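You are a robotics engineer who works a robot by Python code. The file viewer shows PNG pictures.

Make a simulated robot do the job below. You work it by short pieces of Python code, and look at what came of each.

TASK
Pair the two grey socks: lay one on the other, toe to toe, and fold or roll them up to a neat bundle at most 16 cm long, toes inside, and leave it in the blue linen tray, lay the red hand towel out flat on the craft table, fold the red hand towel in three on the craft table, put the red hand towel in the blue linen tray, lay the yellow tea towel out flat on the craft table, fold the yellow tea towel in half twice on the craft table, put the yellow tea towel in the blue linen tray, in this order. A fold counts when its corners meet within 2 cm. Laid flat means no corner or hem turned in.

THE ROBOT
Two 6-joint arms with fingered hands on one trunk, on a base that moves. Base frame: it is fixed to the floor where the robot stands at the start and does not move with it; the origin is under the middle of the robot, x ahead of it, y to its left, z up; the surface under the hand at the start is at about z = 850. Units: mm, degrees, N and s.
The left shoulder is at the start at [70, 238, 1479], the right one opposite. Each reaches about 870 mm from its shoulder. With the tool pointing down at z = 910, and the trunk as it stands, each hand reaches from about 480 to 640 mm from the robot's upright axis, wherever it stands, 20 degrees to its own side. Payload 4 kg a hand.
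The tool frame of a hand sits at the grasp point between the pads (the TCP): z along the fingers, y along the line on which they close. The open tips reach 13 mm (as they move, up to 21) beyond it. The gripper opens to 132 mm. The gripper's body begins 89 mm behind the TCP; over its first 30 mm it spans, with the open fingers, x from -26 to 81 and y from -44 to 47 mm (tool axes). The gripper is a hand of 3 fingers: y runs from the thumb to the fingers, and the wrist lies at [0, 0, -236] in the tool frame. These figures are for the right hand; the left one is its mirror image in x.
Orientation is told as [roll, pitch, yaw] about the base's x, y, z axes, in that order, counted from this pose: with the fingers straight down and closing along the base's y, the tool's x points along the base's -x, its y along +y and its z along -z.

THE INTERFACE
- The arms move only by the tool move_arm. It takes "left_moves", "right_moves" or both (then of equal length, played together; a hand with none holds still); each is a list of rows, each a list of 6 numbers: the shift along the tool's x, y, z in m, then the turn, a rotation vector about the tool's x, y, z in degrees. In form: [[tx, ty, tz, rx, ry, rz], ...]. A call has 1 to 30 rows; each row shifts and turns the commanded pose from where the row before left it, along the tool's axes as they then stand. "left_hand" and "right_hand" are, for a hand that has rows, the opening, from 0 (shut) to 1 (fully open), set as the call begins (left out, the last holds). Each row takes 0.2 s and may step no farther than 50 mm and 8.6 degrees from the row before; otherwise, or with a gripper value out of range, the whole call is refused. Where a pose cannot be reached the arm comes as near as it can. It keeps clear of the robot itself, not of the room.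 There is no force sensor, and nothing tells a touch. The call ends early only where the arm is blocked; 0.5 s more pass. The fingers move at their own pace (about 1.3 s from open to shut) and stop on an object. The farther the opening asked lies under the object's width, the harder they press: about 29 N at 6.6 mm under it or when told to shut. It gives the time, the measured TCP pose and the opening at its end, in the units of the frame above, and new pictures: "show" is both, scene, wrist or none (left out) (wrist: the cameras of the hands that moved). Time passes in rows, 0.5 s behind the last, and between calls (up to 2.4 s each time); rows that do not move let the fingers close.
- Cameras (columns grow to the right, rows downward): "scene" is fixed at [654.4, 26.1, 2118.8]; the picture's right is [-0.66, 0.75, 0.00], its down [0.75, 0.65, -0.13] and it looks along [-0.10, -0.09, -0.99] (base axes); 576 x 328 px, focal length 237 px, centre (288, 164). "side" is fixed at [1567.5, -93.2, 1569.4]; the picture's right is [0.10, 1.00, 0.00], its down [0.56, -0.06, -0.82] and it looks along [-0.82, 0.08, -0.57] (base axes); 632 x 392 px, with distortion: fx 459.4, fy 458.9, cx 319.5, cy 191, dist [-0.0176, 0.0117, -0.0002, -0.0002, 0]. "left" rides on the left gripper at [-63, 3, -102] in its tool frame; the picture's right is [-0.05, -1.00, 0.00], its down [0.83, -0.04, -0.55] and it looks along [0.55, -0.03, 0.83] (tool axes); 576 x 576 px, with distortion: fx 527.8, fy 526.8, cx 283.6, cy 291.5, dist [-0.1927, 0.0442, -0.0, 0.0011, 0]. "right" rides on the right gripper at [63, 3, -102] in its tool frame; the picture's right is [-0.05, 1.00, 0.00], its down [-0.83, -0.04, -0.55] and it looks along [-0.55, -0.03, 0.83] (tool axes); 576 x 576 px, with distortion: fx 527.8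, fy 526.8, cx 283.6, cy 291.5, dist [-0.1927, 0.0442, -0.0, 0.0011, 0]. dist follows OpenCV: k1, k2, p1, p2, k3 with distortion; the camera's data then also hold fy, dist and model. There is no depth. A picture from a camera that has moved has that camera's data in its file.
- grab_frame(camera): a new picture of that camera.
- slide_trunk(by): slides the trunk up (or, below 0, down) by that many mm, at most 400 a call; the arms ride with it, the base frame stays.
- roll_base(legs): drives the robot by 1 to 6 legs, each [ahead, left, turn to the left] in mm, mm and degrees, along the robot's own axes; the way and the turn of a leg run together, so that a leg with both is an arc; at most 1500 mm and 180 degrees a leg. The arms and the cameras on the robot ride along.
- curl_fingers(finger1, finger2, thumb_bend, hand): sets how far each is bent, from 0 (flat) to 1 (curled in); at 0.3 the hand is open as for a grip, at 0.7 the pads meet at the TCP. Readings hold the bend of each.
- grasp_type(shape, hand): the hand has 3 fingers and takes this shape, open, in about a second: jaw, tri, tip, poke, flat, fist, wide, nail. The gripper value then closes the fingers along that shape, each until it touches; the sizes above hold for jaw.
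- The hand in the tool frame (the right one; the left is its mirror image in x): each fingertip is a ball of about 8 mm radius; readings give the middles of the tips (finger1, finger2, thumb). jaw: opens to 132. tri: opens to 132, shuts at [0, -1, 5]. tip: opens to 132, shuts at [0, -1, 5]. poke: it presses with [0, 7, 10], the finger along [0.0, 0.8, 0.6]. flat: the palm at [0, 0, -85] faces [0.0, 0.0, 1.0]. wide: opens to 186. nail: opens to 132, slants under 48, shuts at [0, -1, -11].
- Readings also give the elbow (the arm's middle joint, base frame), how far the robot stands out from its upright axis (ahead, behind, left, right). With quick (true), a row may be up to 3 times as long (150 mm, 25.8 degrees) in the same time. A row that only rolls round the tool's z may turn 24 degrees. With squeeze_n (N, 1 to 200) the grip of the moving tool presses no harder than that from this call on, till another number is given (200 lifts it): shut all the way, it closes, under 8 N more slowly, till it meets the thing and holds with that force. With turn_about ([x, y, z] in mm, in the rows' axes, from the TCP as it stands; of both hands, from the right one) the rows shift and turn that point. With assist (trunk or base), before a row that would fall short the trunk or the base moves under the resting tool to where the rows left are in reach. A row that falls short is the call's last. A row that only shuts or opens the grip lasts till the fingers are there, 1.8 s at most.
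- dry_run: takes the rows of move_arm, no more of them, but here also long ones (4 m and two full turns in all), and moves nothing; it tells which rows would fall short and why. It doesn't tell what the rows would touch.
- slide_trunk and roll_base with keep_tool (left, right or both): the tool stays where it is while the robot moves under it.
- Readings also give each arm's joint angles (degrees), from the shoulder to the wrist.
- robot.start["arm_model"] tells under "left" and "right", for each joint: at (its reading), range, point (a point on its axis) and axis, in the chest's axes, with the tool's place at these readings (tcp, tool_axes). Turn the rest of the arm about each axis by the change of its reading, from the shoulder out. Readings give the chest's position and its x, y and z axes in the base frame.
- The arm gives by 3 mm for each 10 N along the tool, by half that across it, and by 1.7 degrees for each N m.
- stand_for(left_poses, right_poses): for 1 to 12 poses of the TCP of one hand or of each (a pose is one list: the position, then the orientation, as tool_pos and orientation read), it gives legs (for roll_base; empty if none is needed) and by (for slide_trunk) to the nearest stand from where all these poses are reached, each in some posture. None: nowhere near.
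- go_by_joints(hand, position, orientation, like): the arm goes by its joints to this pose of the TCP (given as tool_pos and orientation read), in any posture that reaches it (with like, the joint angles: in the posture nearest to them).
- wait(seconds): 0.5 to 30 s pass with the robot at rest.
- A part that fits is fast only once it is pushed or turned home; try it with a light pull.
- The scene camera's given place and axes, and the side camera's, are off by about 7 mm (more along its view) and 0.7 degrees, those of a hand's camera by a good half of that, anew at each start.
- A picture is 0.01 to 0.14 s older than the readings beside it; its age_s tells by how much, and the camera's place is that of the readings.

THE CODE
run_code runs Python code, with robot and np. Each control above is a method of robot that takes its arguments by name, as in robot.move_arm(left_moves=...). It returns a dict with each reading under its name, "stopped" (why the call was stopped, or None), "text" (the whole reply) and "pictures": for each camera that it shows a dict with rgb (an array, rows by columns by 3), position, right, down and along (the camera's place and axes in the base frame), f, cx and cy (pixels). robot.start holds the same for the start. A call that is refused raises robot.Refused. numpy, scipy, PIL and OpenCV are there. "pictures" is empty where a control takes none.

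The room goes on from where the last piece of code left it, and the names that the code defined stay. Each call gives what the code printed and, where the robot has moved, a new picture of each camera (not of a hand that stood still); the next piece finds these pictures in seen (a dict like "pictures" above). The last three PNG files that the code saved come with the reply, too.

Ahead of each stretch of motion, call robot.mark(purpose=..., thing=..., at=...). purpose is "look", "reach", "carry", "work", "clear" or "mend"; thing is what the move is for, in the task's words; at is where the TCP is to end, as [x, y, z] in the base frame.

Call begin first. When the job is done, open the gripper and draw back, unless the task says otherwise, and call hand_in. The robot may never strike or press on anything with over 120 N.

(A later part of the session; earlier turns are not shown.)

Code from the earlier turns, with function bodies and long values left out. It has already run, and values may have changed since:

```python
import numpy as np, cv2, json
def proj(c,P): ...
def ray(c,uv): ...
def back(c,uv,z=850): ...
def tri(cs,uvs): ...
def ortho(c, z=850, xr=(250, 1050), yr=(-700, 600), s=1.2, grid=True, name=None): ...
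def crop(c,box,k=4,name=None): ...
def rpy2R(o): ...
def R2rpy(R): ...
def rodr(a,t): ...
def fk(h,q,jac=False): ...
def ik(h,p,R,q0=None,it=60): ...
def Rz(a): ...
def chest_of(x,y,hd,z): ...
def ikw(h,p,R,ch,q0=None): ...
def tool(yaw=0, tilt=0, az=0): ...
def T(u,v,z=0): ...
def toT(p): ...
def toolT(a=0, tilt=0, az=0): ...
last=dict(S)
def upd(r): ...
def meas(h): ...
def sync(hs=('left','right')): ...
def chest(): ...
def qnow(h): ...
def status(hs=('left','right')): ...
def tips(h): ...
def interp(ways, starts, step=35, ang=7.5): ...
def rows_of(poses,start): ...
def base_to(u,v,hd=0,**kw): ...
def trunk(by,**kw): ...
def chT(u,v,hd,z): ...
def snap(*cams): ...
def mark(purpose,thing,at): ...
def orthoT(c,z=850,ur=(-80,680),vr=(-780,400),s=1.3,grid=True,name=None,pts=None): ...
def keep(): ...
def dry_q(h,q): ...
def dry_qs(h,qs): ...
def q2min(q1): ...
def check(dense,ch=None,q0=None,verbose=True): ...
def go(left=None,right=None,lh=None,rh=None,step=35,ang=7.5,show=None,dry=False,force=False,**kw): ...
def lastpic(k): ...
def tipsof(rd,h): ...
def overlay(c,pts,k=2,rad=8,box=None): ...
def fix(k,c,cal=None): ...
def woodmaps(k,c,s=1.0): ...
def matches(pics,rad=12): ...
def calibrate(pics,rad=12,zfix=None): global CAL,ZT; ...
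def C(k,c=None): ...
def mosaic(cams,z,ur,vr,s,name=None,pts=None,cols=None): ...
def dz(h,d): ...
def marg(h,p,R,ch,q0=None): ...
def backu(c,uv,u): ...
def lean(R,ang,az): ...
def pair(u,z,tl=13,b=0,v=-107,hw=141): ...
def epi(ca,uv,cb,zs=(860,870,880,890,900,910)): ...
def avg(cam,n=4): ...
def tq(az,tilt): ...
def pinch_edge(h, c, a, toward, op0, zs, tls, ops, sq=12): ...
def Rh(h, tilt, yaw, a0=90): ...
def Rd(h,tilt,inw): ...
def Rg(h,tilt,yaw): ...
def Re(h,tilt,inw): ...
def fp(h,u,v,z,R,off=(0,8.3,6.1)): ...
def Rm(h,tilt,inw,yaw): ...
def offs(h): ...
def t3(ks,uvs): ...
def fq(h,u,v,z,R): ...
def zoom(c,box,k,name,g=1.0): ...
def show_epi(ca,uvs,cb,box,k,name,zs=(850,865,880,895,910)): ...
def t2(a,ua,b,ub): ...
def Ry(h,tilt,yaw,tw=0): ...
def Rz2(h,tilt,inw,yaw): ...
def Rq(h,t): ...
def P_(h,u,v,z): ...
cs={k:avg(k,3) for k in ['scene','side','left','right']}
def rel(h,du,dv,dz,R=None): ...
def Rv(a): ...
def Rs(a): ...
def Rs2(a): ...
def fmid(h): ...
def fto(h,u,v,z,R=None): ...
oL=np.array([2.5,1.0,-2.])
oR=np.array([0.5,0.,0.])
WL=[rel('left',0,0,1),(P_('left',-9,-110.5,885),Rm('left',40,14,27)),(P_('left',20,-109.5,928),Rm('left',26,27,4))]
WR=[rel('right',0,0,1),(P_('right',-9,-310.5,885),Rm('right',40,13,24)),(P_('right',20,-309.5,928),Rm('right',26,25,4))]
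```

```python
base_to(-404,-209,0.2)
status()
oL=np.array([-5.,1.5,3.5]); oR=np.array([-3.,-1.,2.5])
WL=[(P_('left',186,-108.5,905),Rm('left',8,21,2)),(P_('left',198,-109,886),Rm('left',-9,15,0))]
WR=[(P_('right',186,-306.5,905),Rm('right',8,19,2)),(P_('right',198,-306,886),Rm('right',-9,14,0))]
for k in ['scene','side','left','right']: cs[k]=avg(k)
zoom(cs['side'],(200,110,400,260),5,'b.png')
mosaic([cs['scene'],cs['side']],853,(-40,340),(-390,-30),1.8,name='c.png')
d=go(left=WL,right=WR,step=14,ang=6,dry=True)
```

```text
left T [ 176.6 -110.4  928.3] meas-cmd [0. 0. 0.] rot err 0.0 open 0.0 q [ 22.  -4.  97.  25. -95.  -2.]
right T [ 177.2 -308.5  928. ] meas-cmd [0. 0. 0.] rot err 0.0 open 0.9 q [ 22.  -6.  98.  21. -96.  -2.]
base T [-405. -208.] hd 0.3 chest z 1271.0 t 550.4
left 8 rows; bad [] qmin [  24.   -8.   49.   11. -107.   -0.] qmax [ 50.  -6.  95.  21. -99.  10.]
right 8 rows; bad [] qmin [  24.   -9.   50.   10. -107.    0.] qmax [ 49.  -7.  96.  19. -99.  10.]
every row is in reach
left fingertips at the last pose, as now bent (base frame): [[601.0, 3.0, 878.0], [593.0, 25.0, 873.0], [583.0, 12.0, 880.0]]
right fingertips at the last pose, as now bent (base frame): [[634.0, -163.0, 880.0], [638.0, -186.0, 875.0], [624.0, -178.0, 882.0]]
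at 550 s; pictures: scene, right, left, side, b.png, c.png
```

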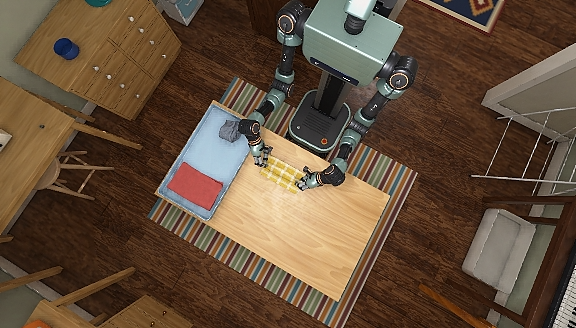

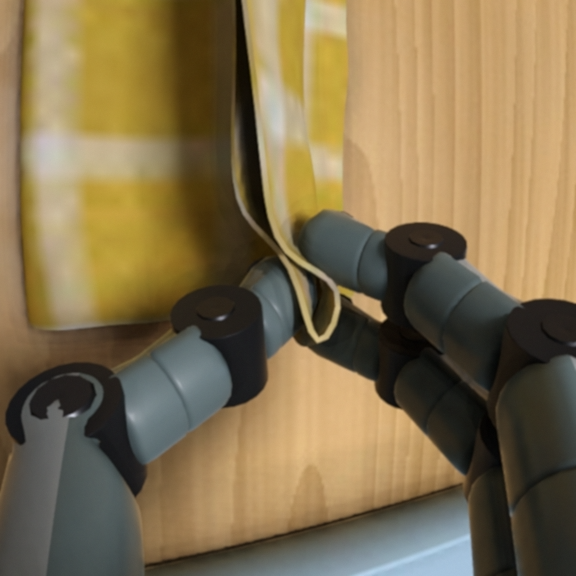

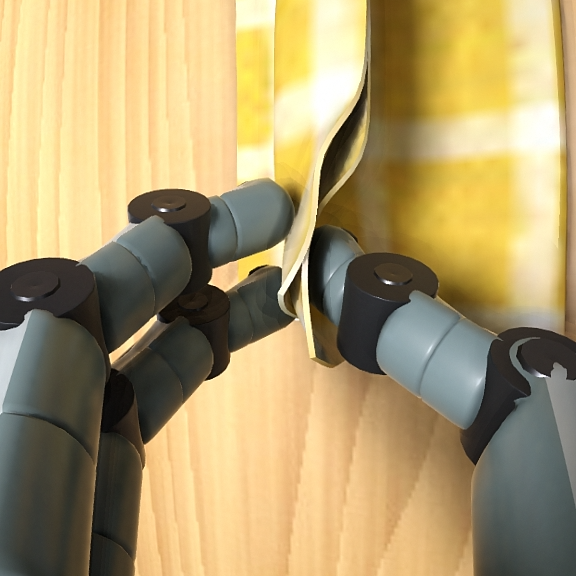

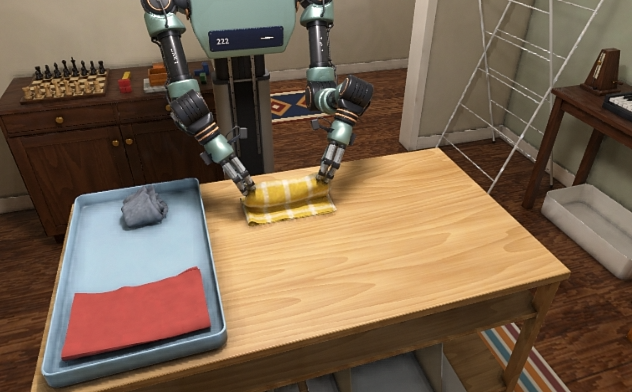

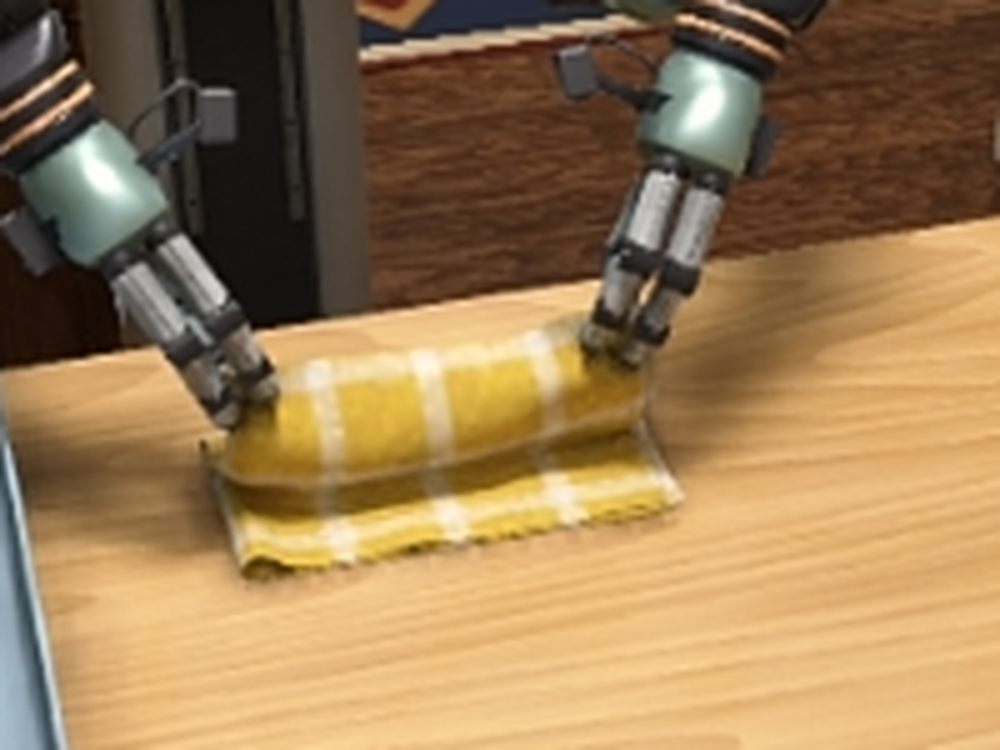

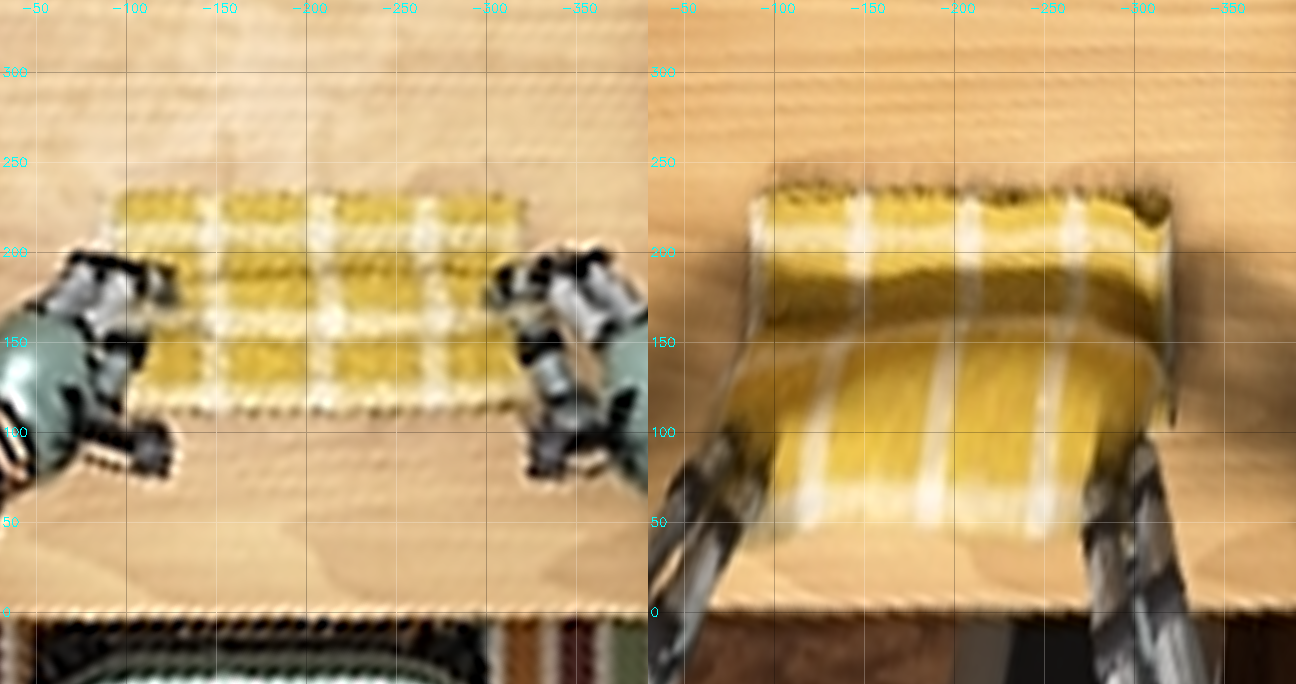

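```python
WL=[(P_('left',184,-108.5,906),Rm('left',8,21,2)),(P_('left',196,-109,887),Rm('left',-9,15,0))]
WR=[(P_('right',184,-306.5,906),Rm('right',8,19,2)),(P_('right',194,-306,889),Rm('right',-9,14,0))]
mark('work','yellow tea towel',WL[-1][0])
r=go(left=WL,right=WR,step=14,ang=6.4)
status()
for h in ('left','right'): print(h,toT(tips(h)).round(1).tolist())
for k in ['scene','side','left','right']: cs[k]=avg(k)
zoom(cs['side'],(200,130,400,280),5,'b.png')
mosaic([cs['scene'],cs['side'],cs['left'],cs['right']],855,(40,300),(-380,-30),1.9,name='c.png',cols=2)
```

```text
left T [ 202.3 -110.8  882.6] meas-cmd [ 1.3 -0.  -0.9] rot err 0.0 open 0.0 q [  52.   -8.   45.   11. -104.   10.]
right T [ 196.  -305.1  887.9] meas-cmd [-1.  -0.3  1.4] rot err 0.6 open 0.9 q [  49.   -9.   50.    9. -106.   11.]
base T [-406. -208.] hd 0.3 chest z 1270.2 t 552.3
left [[210.2, -123.5, 881.0], [205.9, -100.9, 873.8], [194.4, -112.6, 881.0]]
right [[204.3, -292.5, 885.6], [202.8, -315.8, 879.1], [190.6, -304.6, 886.4]]
at 552 s; pictures: scene, right, left, side, b.png, c.png
```

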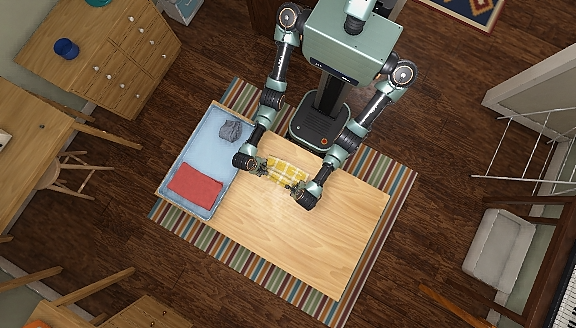

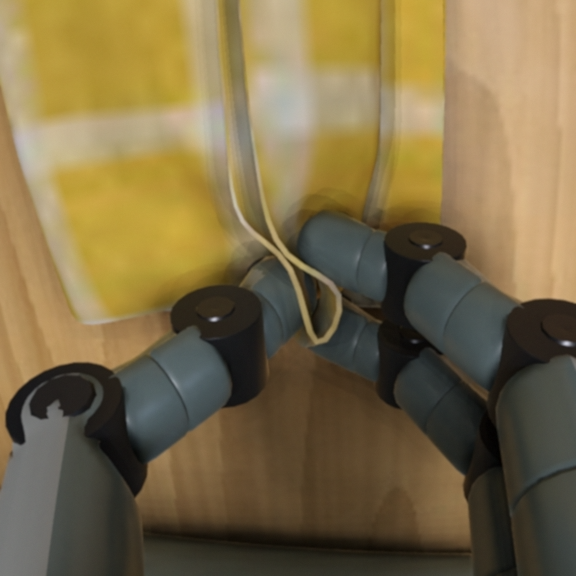

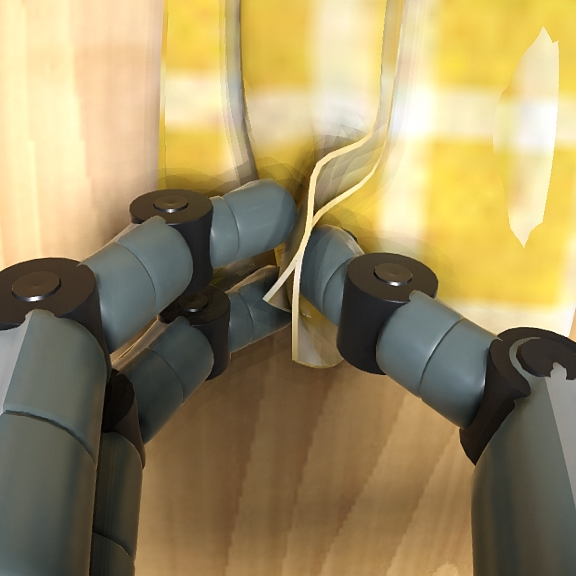

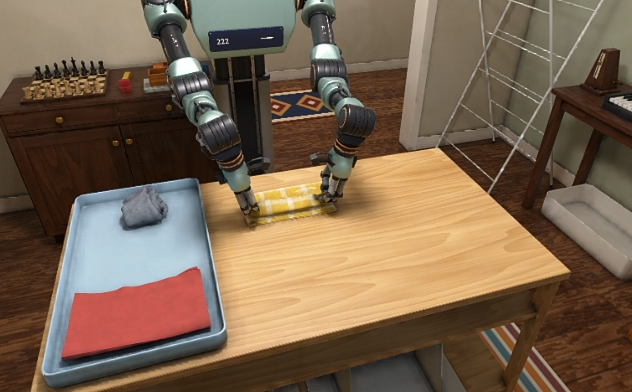

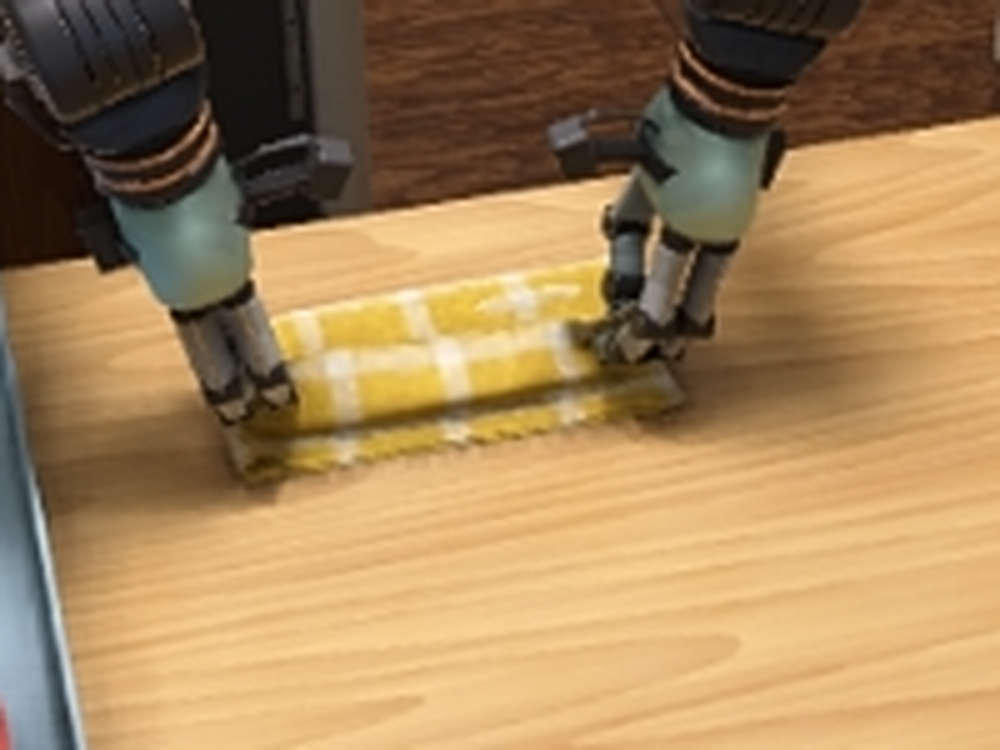

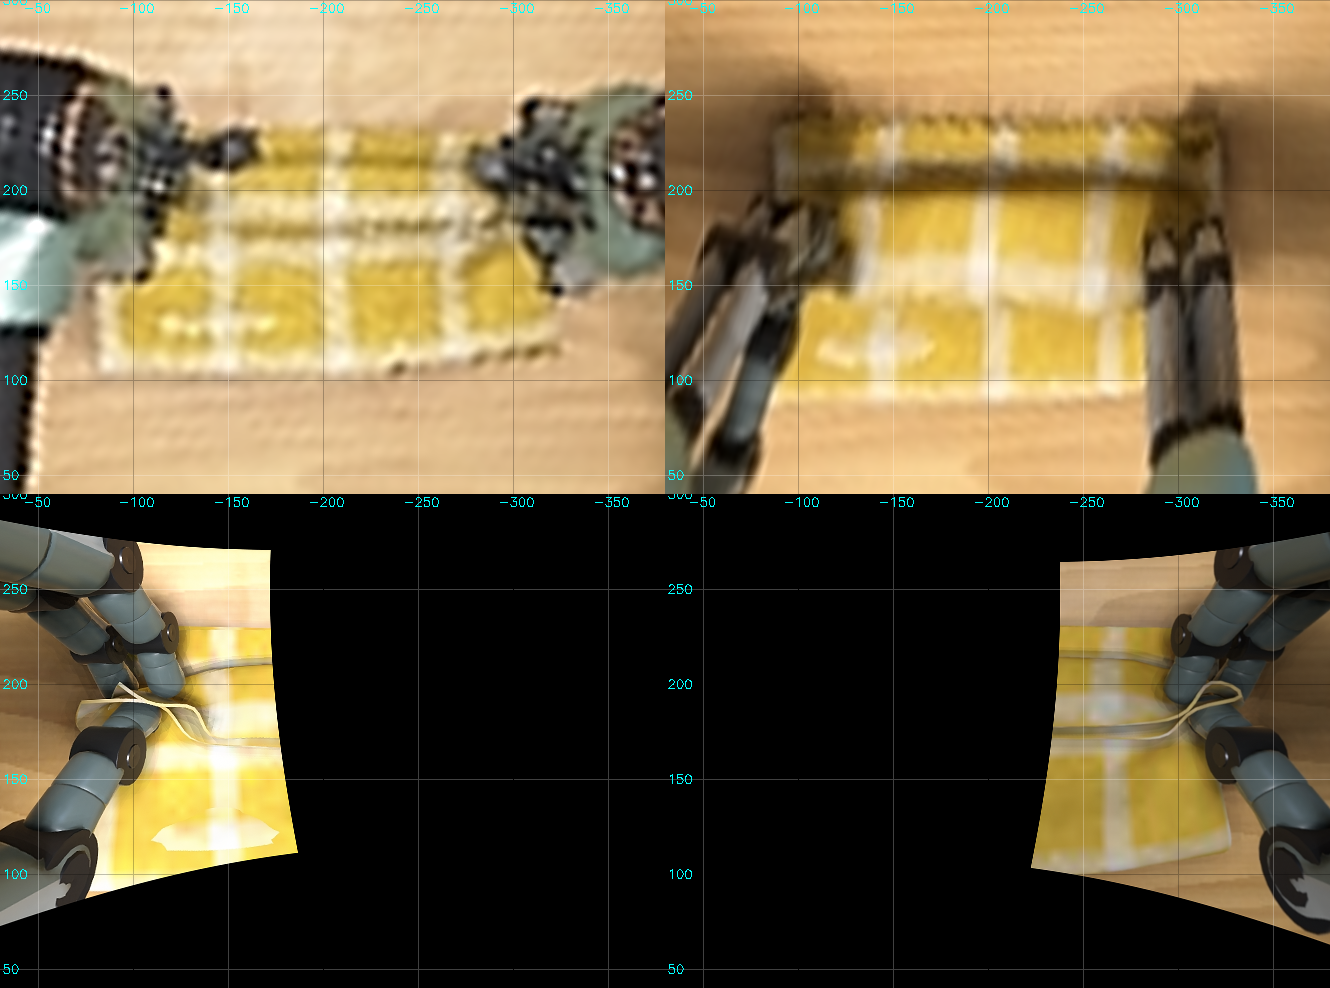

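```python
WL=[rel('left',10,3,-6,Rm('left',-12,12,0))]
WR=[rel('right',15,-2,-8,Rm('right',-12,12,0))]
mark('work','yellow tea towel',WL[-1][0])
r=go(left=WL,right=WR,step=9,ang=6.4)
status()
for h in ('left','right'): print(h,toT(tips(h)).round(1).tolist())
for k in ['scene','side','left','right']: cs[k]=avg(k)
zoom(cs['side'],(200,130,400,280),5,'b.png')
mosaic([cs['scene'],cs['side'],cs['left'],cs['right']],855,(40,300),(-380,-30),1.9,name='c.png',cols=2)
```

```text
left T [ 210.7 -107.8  878.6] meas-cmd [-0.3 -0.3  1.1] rot err 0.5 open 0.0 q [ 60.  -8.  27.  10. -98.   9.]
right T [ 210.7 -305.2  877.9] meas-cmd [-1.7  1.4 -0.6] rot err 0.6 open 0.9 q [ 60.  -9.  27.   9. -98.  10.]
base T [-406. -208.] hd 0.3 chest z 1270.3 t 553.2
left [[218.4, -120.5, 876.1], [212.8, -97.2, 871.1], [202.7, -109.4, 877.2]]
right [[218.8, -292.7, 874.8], [216.0, -315.6, 869.0], [205.2, -304.8, 876.7]]
at 553 s; pictures: scene, right, left, side, b.png, c.png
```

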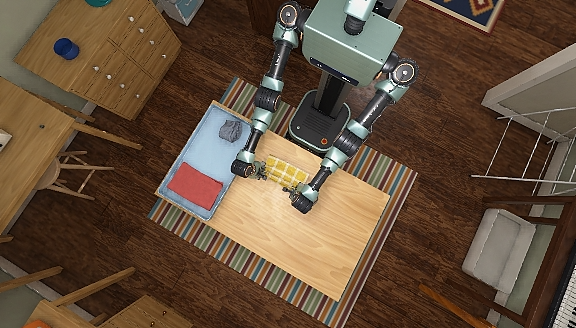

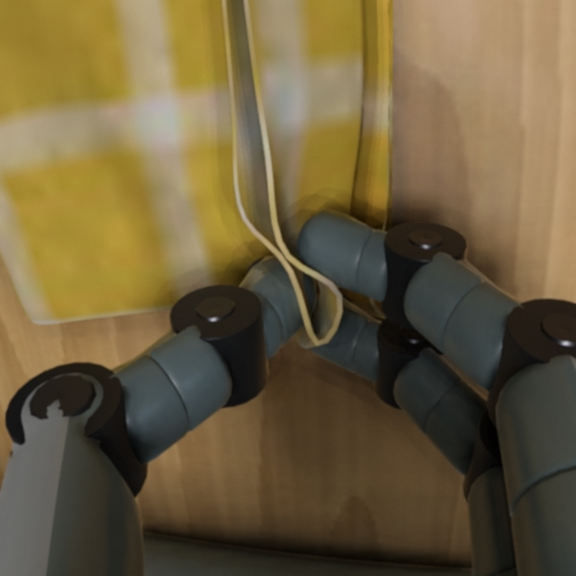

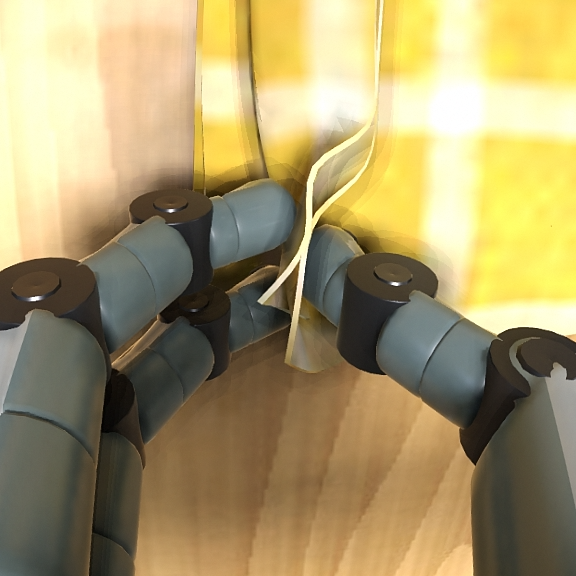

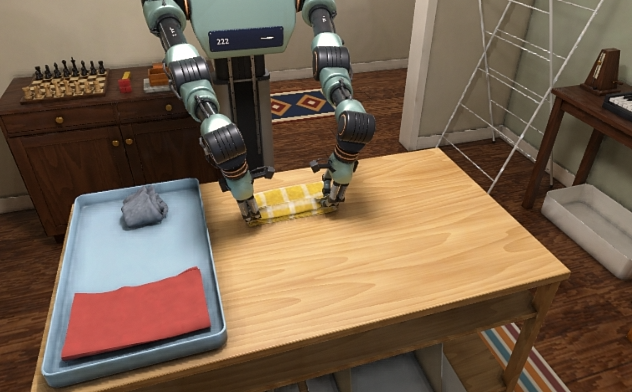

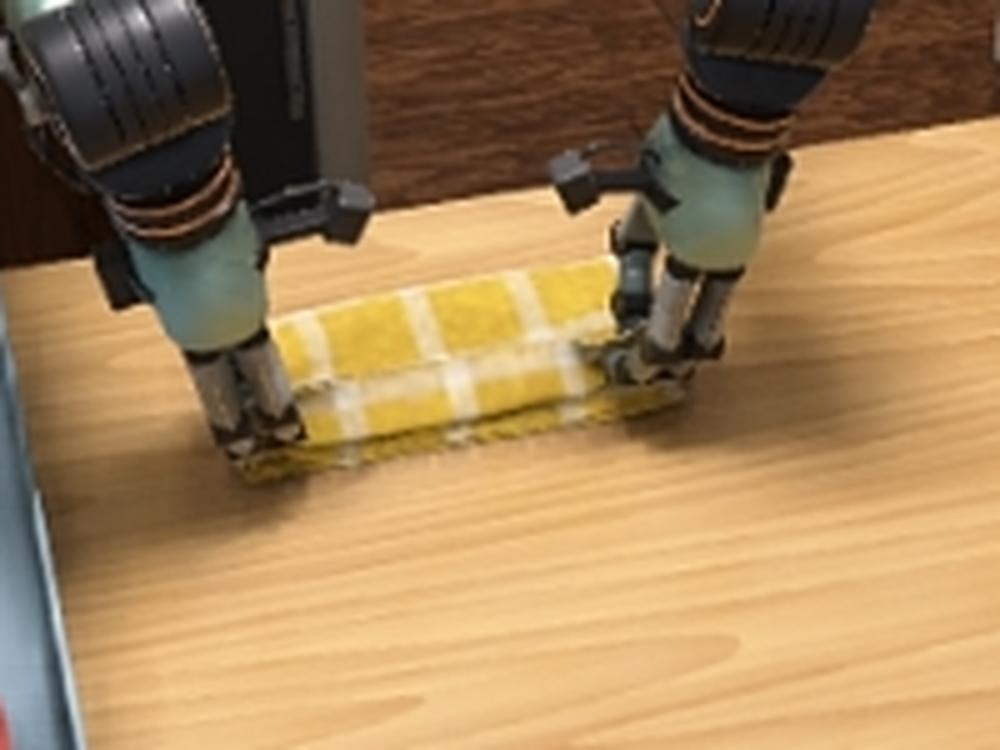

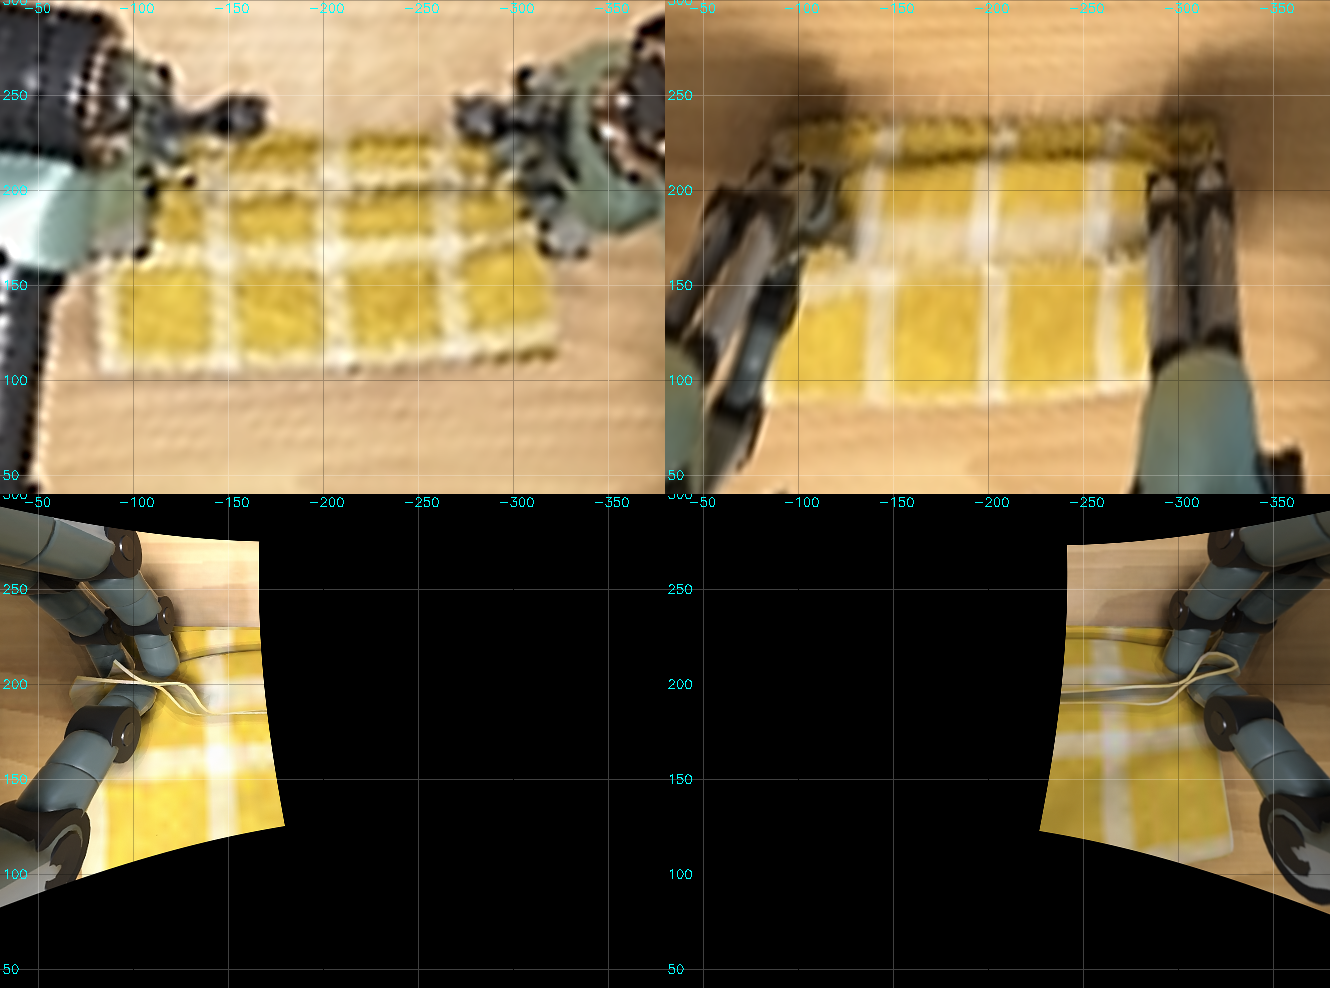

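```python
WL=[rel('left',0,3,3,Rm('left',-16,28,-10))]
WR=[rel('right',-2,-3,4,Rm('right',-16,26,-10))]
d=go(left=WL,right=WR,step=9,ang=6.4,dry=True)
```

```text
left 4 rows; bad [] qmin [  51.   -7.   36.   14. -102.   12.] qmax [  56.   -2.   42.   30. -101.   19.]
right 4 rows; bad [] qmin [  52.   -7.   36.   14. -103.   12.] qmax [  56.   -2.   42.   28. -102.   20.]
every row is in reach
left fingertips at the last pose, as now bent (base frame): [[610.0, 13.0, 879.0], [596.0, 30.0, 869.0], [591.0, 17.0, 879.0]]
right fingertips at the last pose, as now bent (base frame): [[647.0, -167.0, 882.0], [643.0, -189.0, 871.0], [634.0, -180.0, 882.0]]
at 553 s; pictures: scene, side
```

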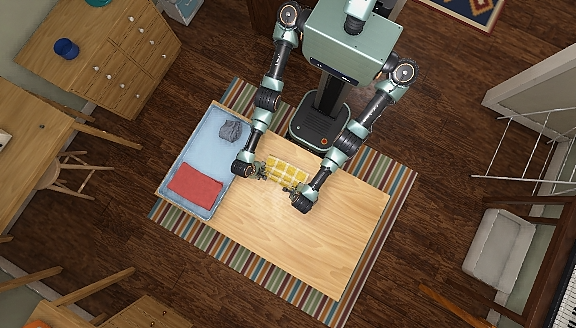

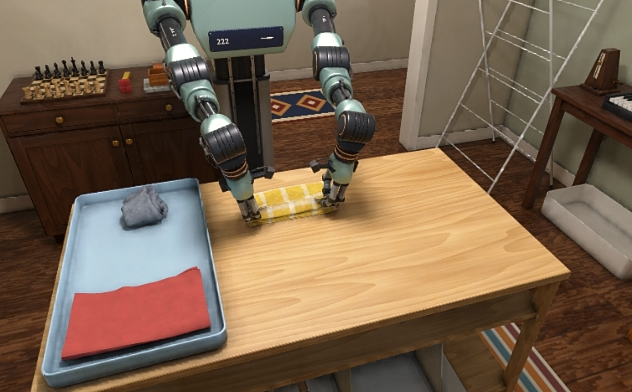

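```python
WL=[rel('left',0,3,4,Rm('left',-22,28,-10))]
WR=[rel('right',-2,-3,5,Rm('right',-22,26,-10))]
mark('work','yellow tea towel',WL[-1][0])
r=go(left=WL,right=WR,step=9,ang=6.4)
status()
for h in ('left','right'): print(h,toT(tips(h)).round(1).tolist())
for k in ['scene','side','left','right']: cs[k]=avg(k)
zoom(cs['side'],(200,130,400,280),5,'b.png')
mosaic([cs['scene'],cs['side'],cs['left'],cs['right']],855,(40,300),(-380,-30),1.9,name='c.png',cols=2)
```

```text
['left hand out of reach, approached as far as the arm can: row 4 (row 4: the arm is stretched; short by 5.0 mm and 0.0 degrees)']
Traceback (most recent call last):
  File "code226", line 4, in <module>
    r=go(left=WL,right=WR,step=9,ang=6.4)
  File "code11", line 34, in go
    print(msgs); sync(list(d)); raise RuntimeError('stopped')
                                ^^^^^^^^^^^^^^^^^^^^^^^^^^^^^
RuntimeError: stopped
at 555 s; pictures: scene, right, left, side
```

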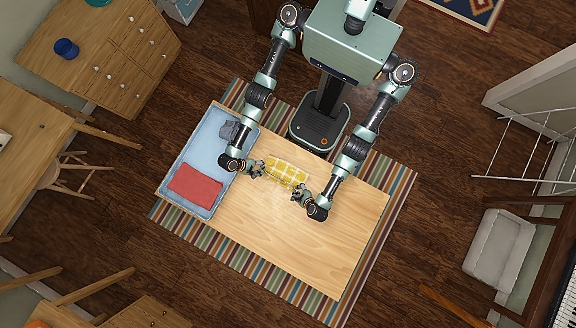

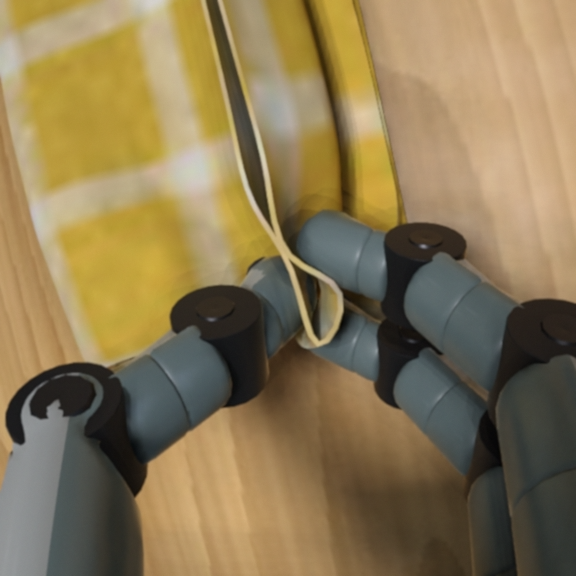

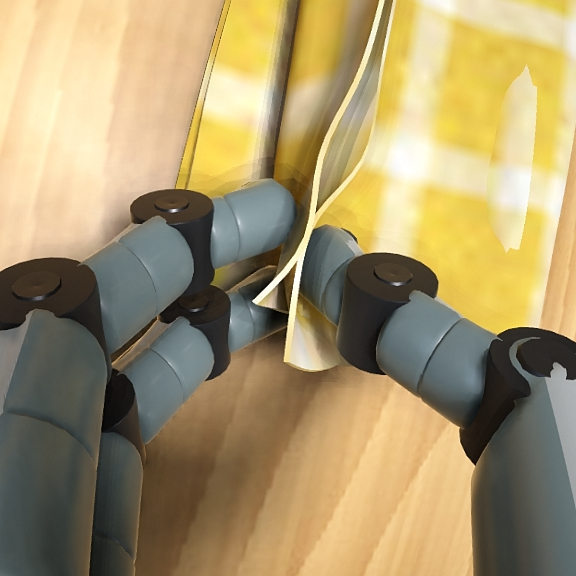

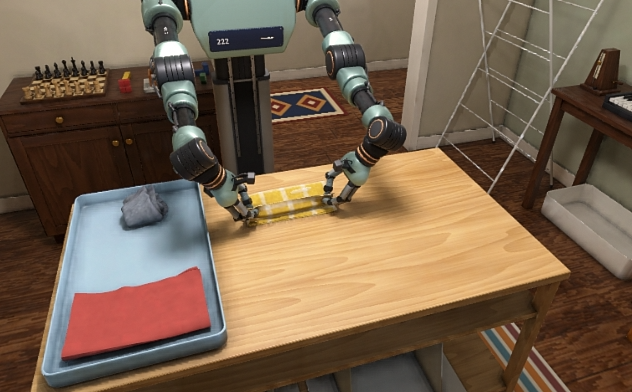

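```python
status()
for h in ('left','right'): print(h,toT(tips(h)).round(1).tolist())
for k in ['scene','side','left','right']: cs[k]=avg(k)
zoom(cs['side'],(200,130,400,280),5,'b.png')
mosaic([cs['scene'],cs['side'],cs['left'],cs['right']],855,(40,300),(-380,-30),1.9,name='c.png',cols=2)
```

```text
left T [ 206.4 -103.4  882.6] meas-cmd [0. 0. 0.] rot err 0.0 open 0.0 q [ 62.  -1.  20.  32. -96.  16.]
right T [ 208.5 -308.6  883.9] meas-cmd [0. 0. 0.] rot err 0.0 open 0.9 q [ 63.  -2.  18.  29. -95.  17.]
base T [-406. -208.] hd 0.3 chest z 1270.3 t 554.7
left [[215.2, -113.9, 882.4], [204.8, -95.3, 872.4], [199.2, -107.2, 883.1]]
right [[219.2, -297.8, 882.5], [210.0, -317.1, 872.1], [203.3, -306.7, 883.7]]
at 555 s; pictures: b.png, c.png
```

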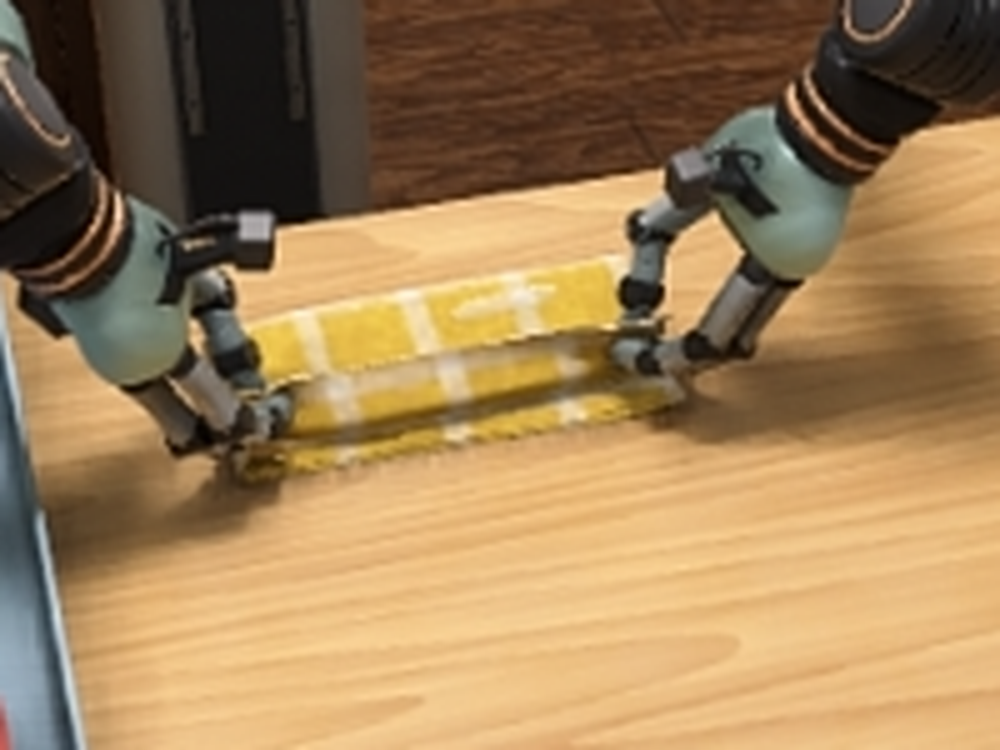

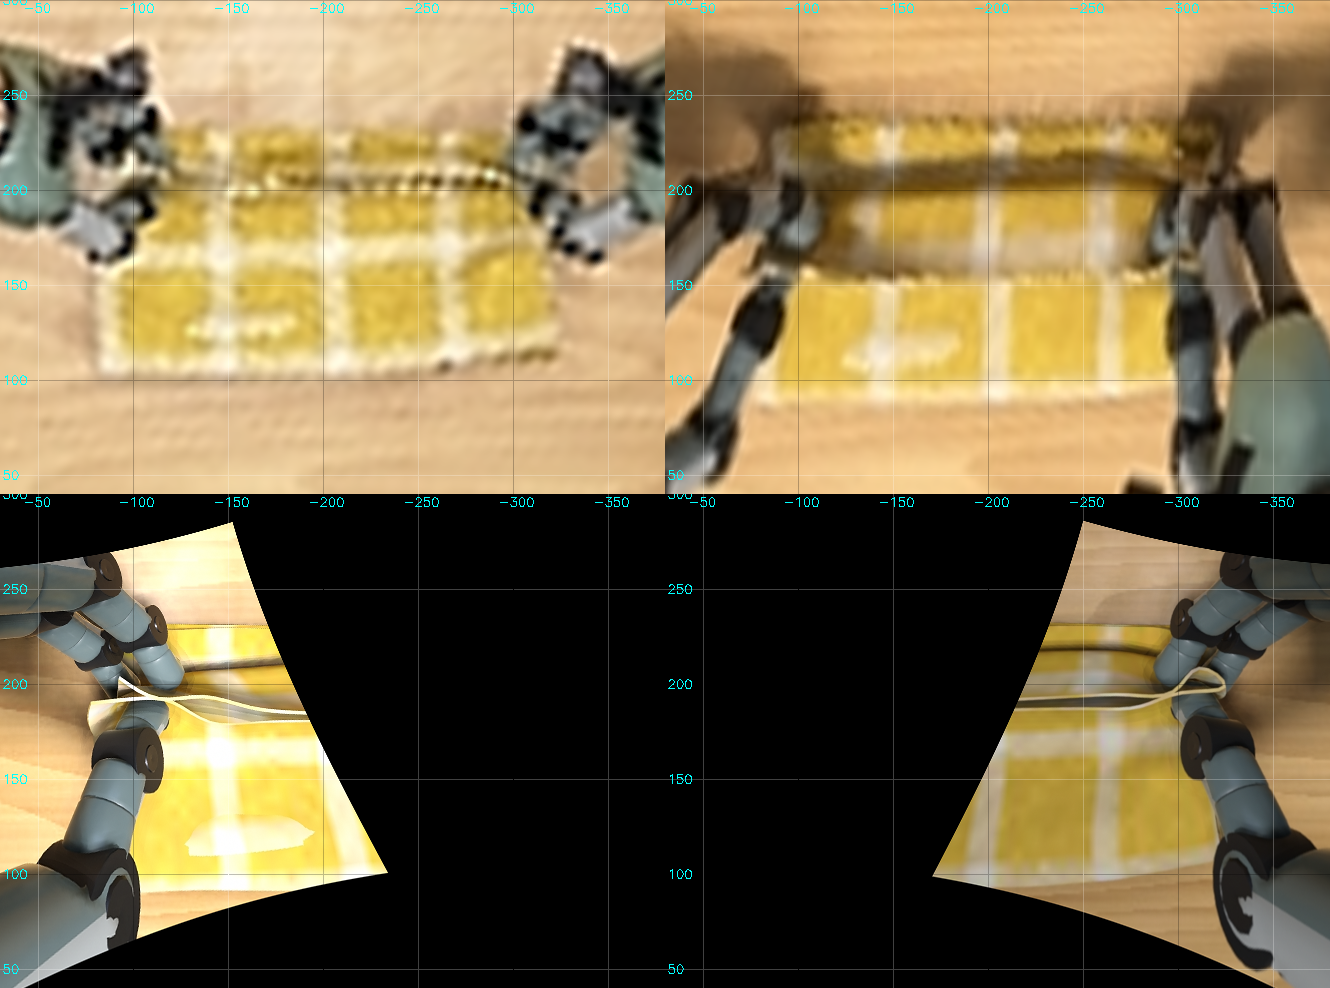

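```python
WL=[rel('left',3,0,3,Rm('left',-18,27,-8)),rel('left',15,0,4,Rm('left',-12,25,-6)),rel('left',29,0,6,Rm('left',-6,23,-4)),rel('left',32,5,28,Rm('left',1,21,-2)),rel('left',26,12,62,Rm('left',10,18,0))]
WR=[rel('right',2,0,4,Rm('right',-18,25,-8)),rel('right',12,0,6,Rm('right',-12,24,-6)),rel('right',24,0,9,Rm('right',-6,22,-4)),rel('right',28,-5,30,Rm('right',1,20,-2)),rel('right',24,-12,62,Rm('right',10,18,0))]
d=go(left=WL,right=WR,step=[9,9,9,14,20],ang=6.4,dry=True)
```

```text
left 9 rows; bad [] qmin [  42.   -7.   36.   12. -105.    7.] qmax [ 55.  -2.  74.  29. -99.  17.]
right 9 rows; bad [] qmin [  42.   -7.   34.   13. -105.    7.] qmax [  56.   -3.   75.   27. -100.   17.]
every row is in reach
left fingertips at the last pose, as now bent (base frame): [[632.0, 28.0, 943.0], [626.0, 50.0, 934.0], [615.0, 37.0, 938.0]]
right fingertips at the last pose, as now bent (base frame): [[671.0, -172.0, 946.0], [677.0, -194.0, 938.0], [662.0, -187.0, 942.0]]
at 555 s; pictures: scene, side
```

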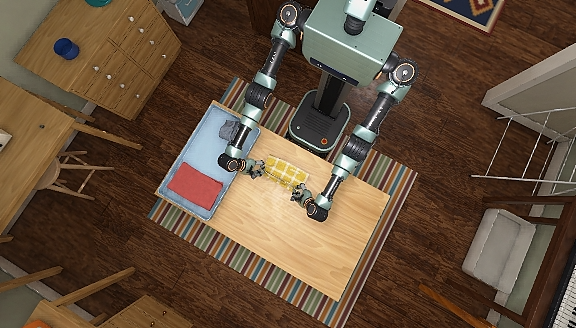

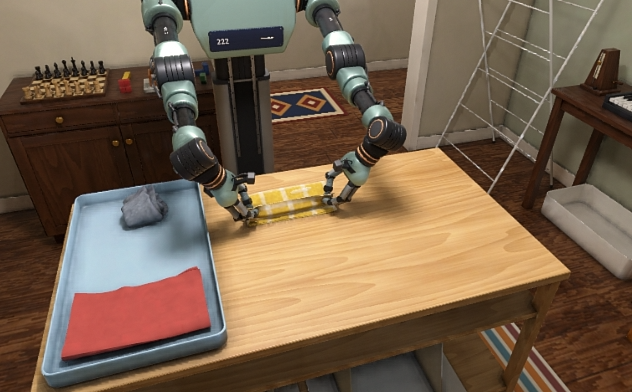

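```python
mark('clear','yellow tea towel',WL[-1][0])
r=go(left=WL[:3],right=WR[:3],step=[9,9,9],ang=6.4,lh=0.18,rh=0.13)
status()
for h in ('left','right'): print(h,toT(tips(h)).round(1).tolist())
for k in ['scene','side','left','right']: cs[k]=avg(k)
zoom(cs['side'],(200,130,400,280),5,'b.png')
mosaic([cs['scene'],cs['side'],cs['left'],cs['right']],855,(40,300),(-380,-30),1.9,name='c.png',cols=2)
```

```text
left T [ 239.4 -104.3  885.4] meas-cmd [ 4.1 -0.1 -3.2] rot err 1.4 open 24.6 q [ 60.  -4.  28.  22. -93.   8.]
right T [ 234.  -309.9  892.7] meas-cmd [ 1.7 -1.  -0.2] rot err 0.8 open 25.6 q [ 56.  -5.  36.  20. -96.  11.]
base T [-406. -208.] hd 0.3 chest z 1270.3 t 556.7
left [[260.0, -116.8, 883.3], [257.4, -94.9, 872.9], [218.2, -107.3, 884.3]]
right [[254.2, -297.9, 889.6], [252.4, -320.4, 881.3], [212.7, -306.8, 891.4]]
at 557 s; pictures: scene, right, left, side, b.png, c.png
```

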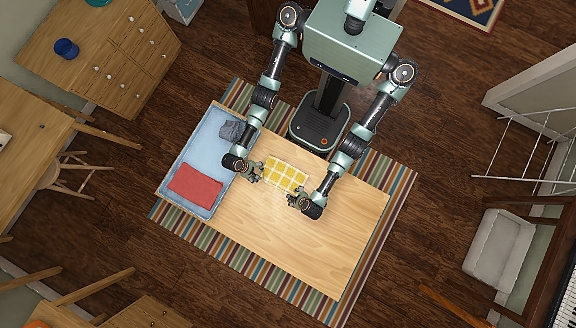

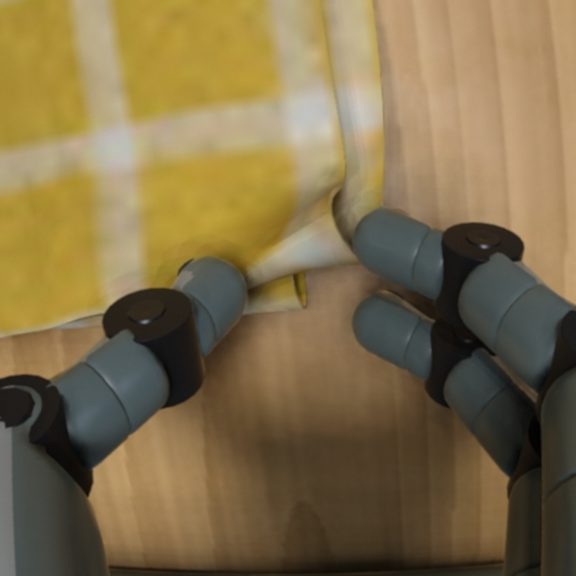

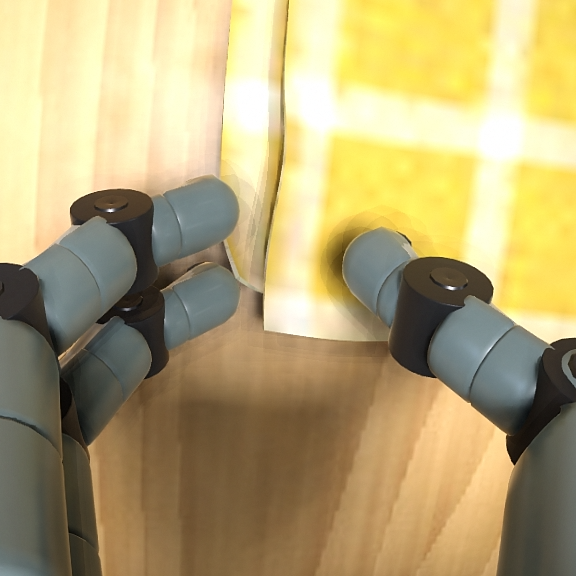

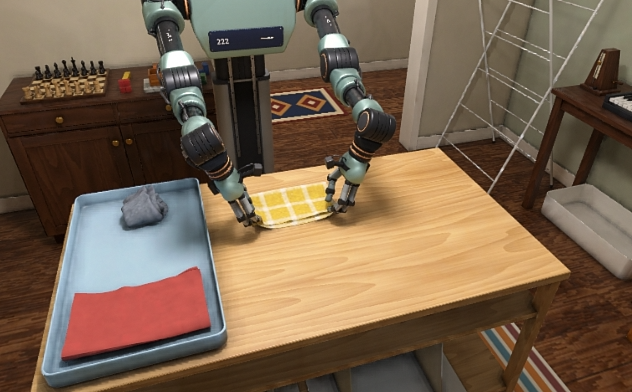

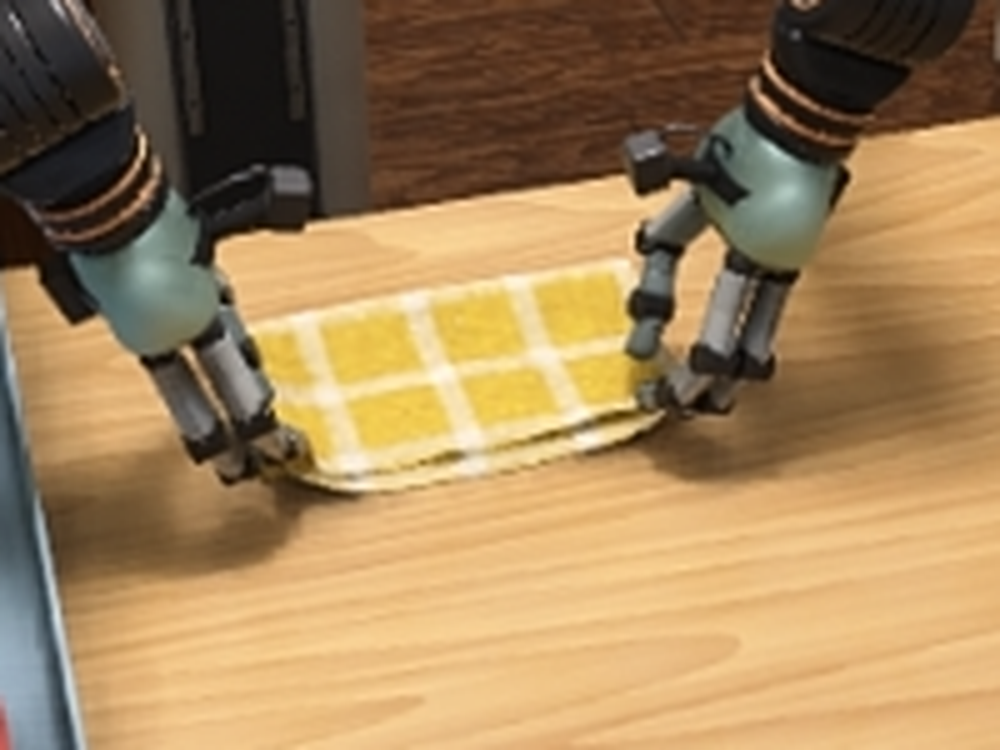

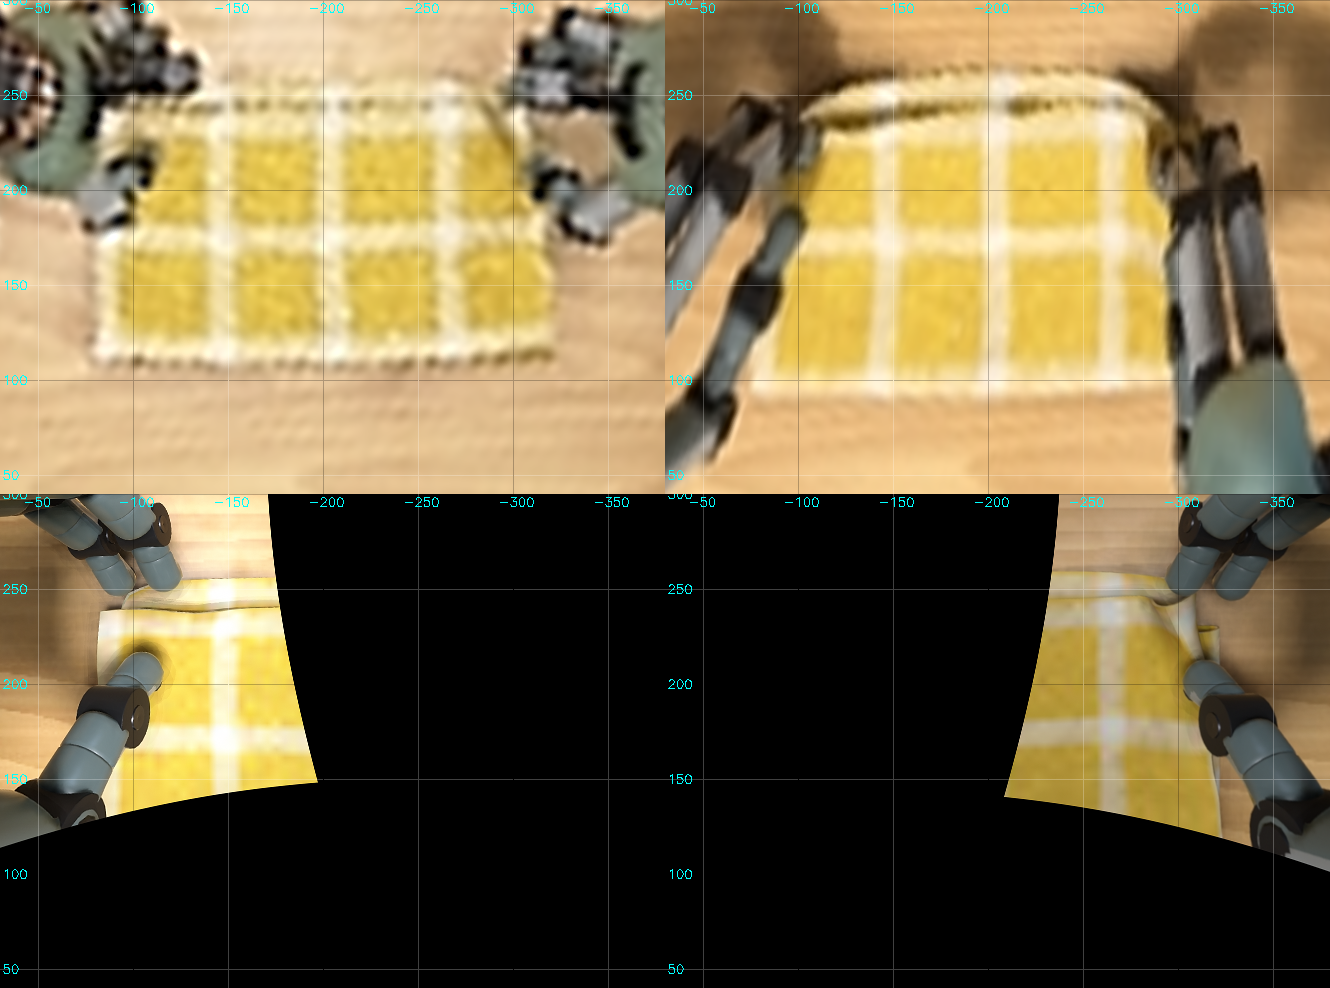

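```python
WL2=[rel('left',4,0,10,Rm('left',-2,20,-2)),rel('left',2,0,32,Rm('left',4,14,0))]
WR2=[rel('right',6,0,8,Rm('right',-2,20,-2)),rel('right',6,0,26,Rm('right',4,14,0))]
r=go(left=WL2,right=WR2,step=[10,12],ang=6.4)
status()
for h in ('left','right'): print(h,toT(tips(h)).round(1).tolist())
cs['l0']=cs['left']; cs['r0']=cs['right']
for k in ['scene','side','left','right']: cs[k]=avg(k)
zoom(cs['side'],(230,160,360,250),8,'b.png')
mosaic([cs['scene'],cs['side'],cs['left'],cs['right']],858,(60,300),(-380,-30),1.9,name='c.png',cols=2)
```

```text
left T [ 242.7 -104.3  919.6] meas-cmd [ 5.4  0.2 -1. ] rot err 1.7 open 24.6 q [  51.   -8.   53.    9. -100.    7.]
right T [ 239.9 -309.2  918.2] meas-cmd [ 1.5 -0.4 -0.7] rot err 1.1 open 25.6 q [  50.   -9.   54.    8. -101.    8.]
base T [-406. -208.] hd 0.3 chest z 1270.3 t 558.7
left [[262.5, -118.1, 918.7], [263.1, -94.7, 911.8], [221.8, -105.2, 914.7]]
right [[259.6, -296.2, 916.5], [260.5, -319.6, 911.5], [218.9, -308.1, 913.1]]
at 559 s; pictures: scene, right, left, side, b.png, c.png
```

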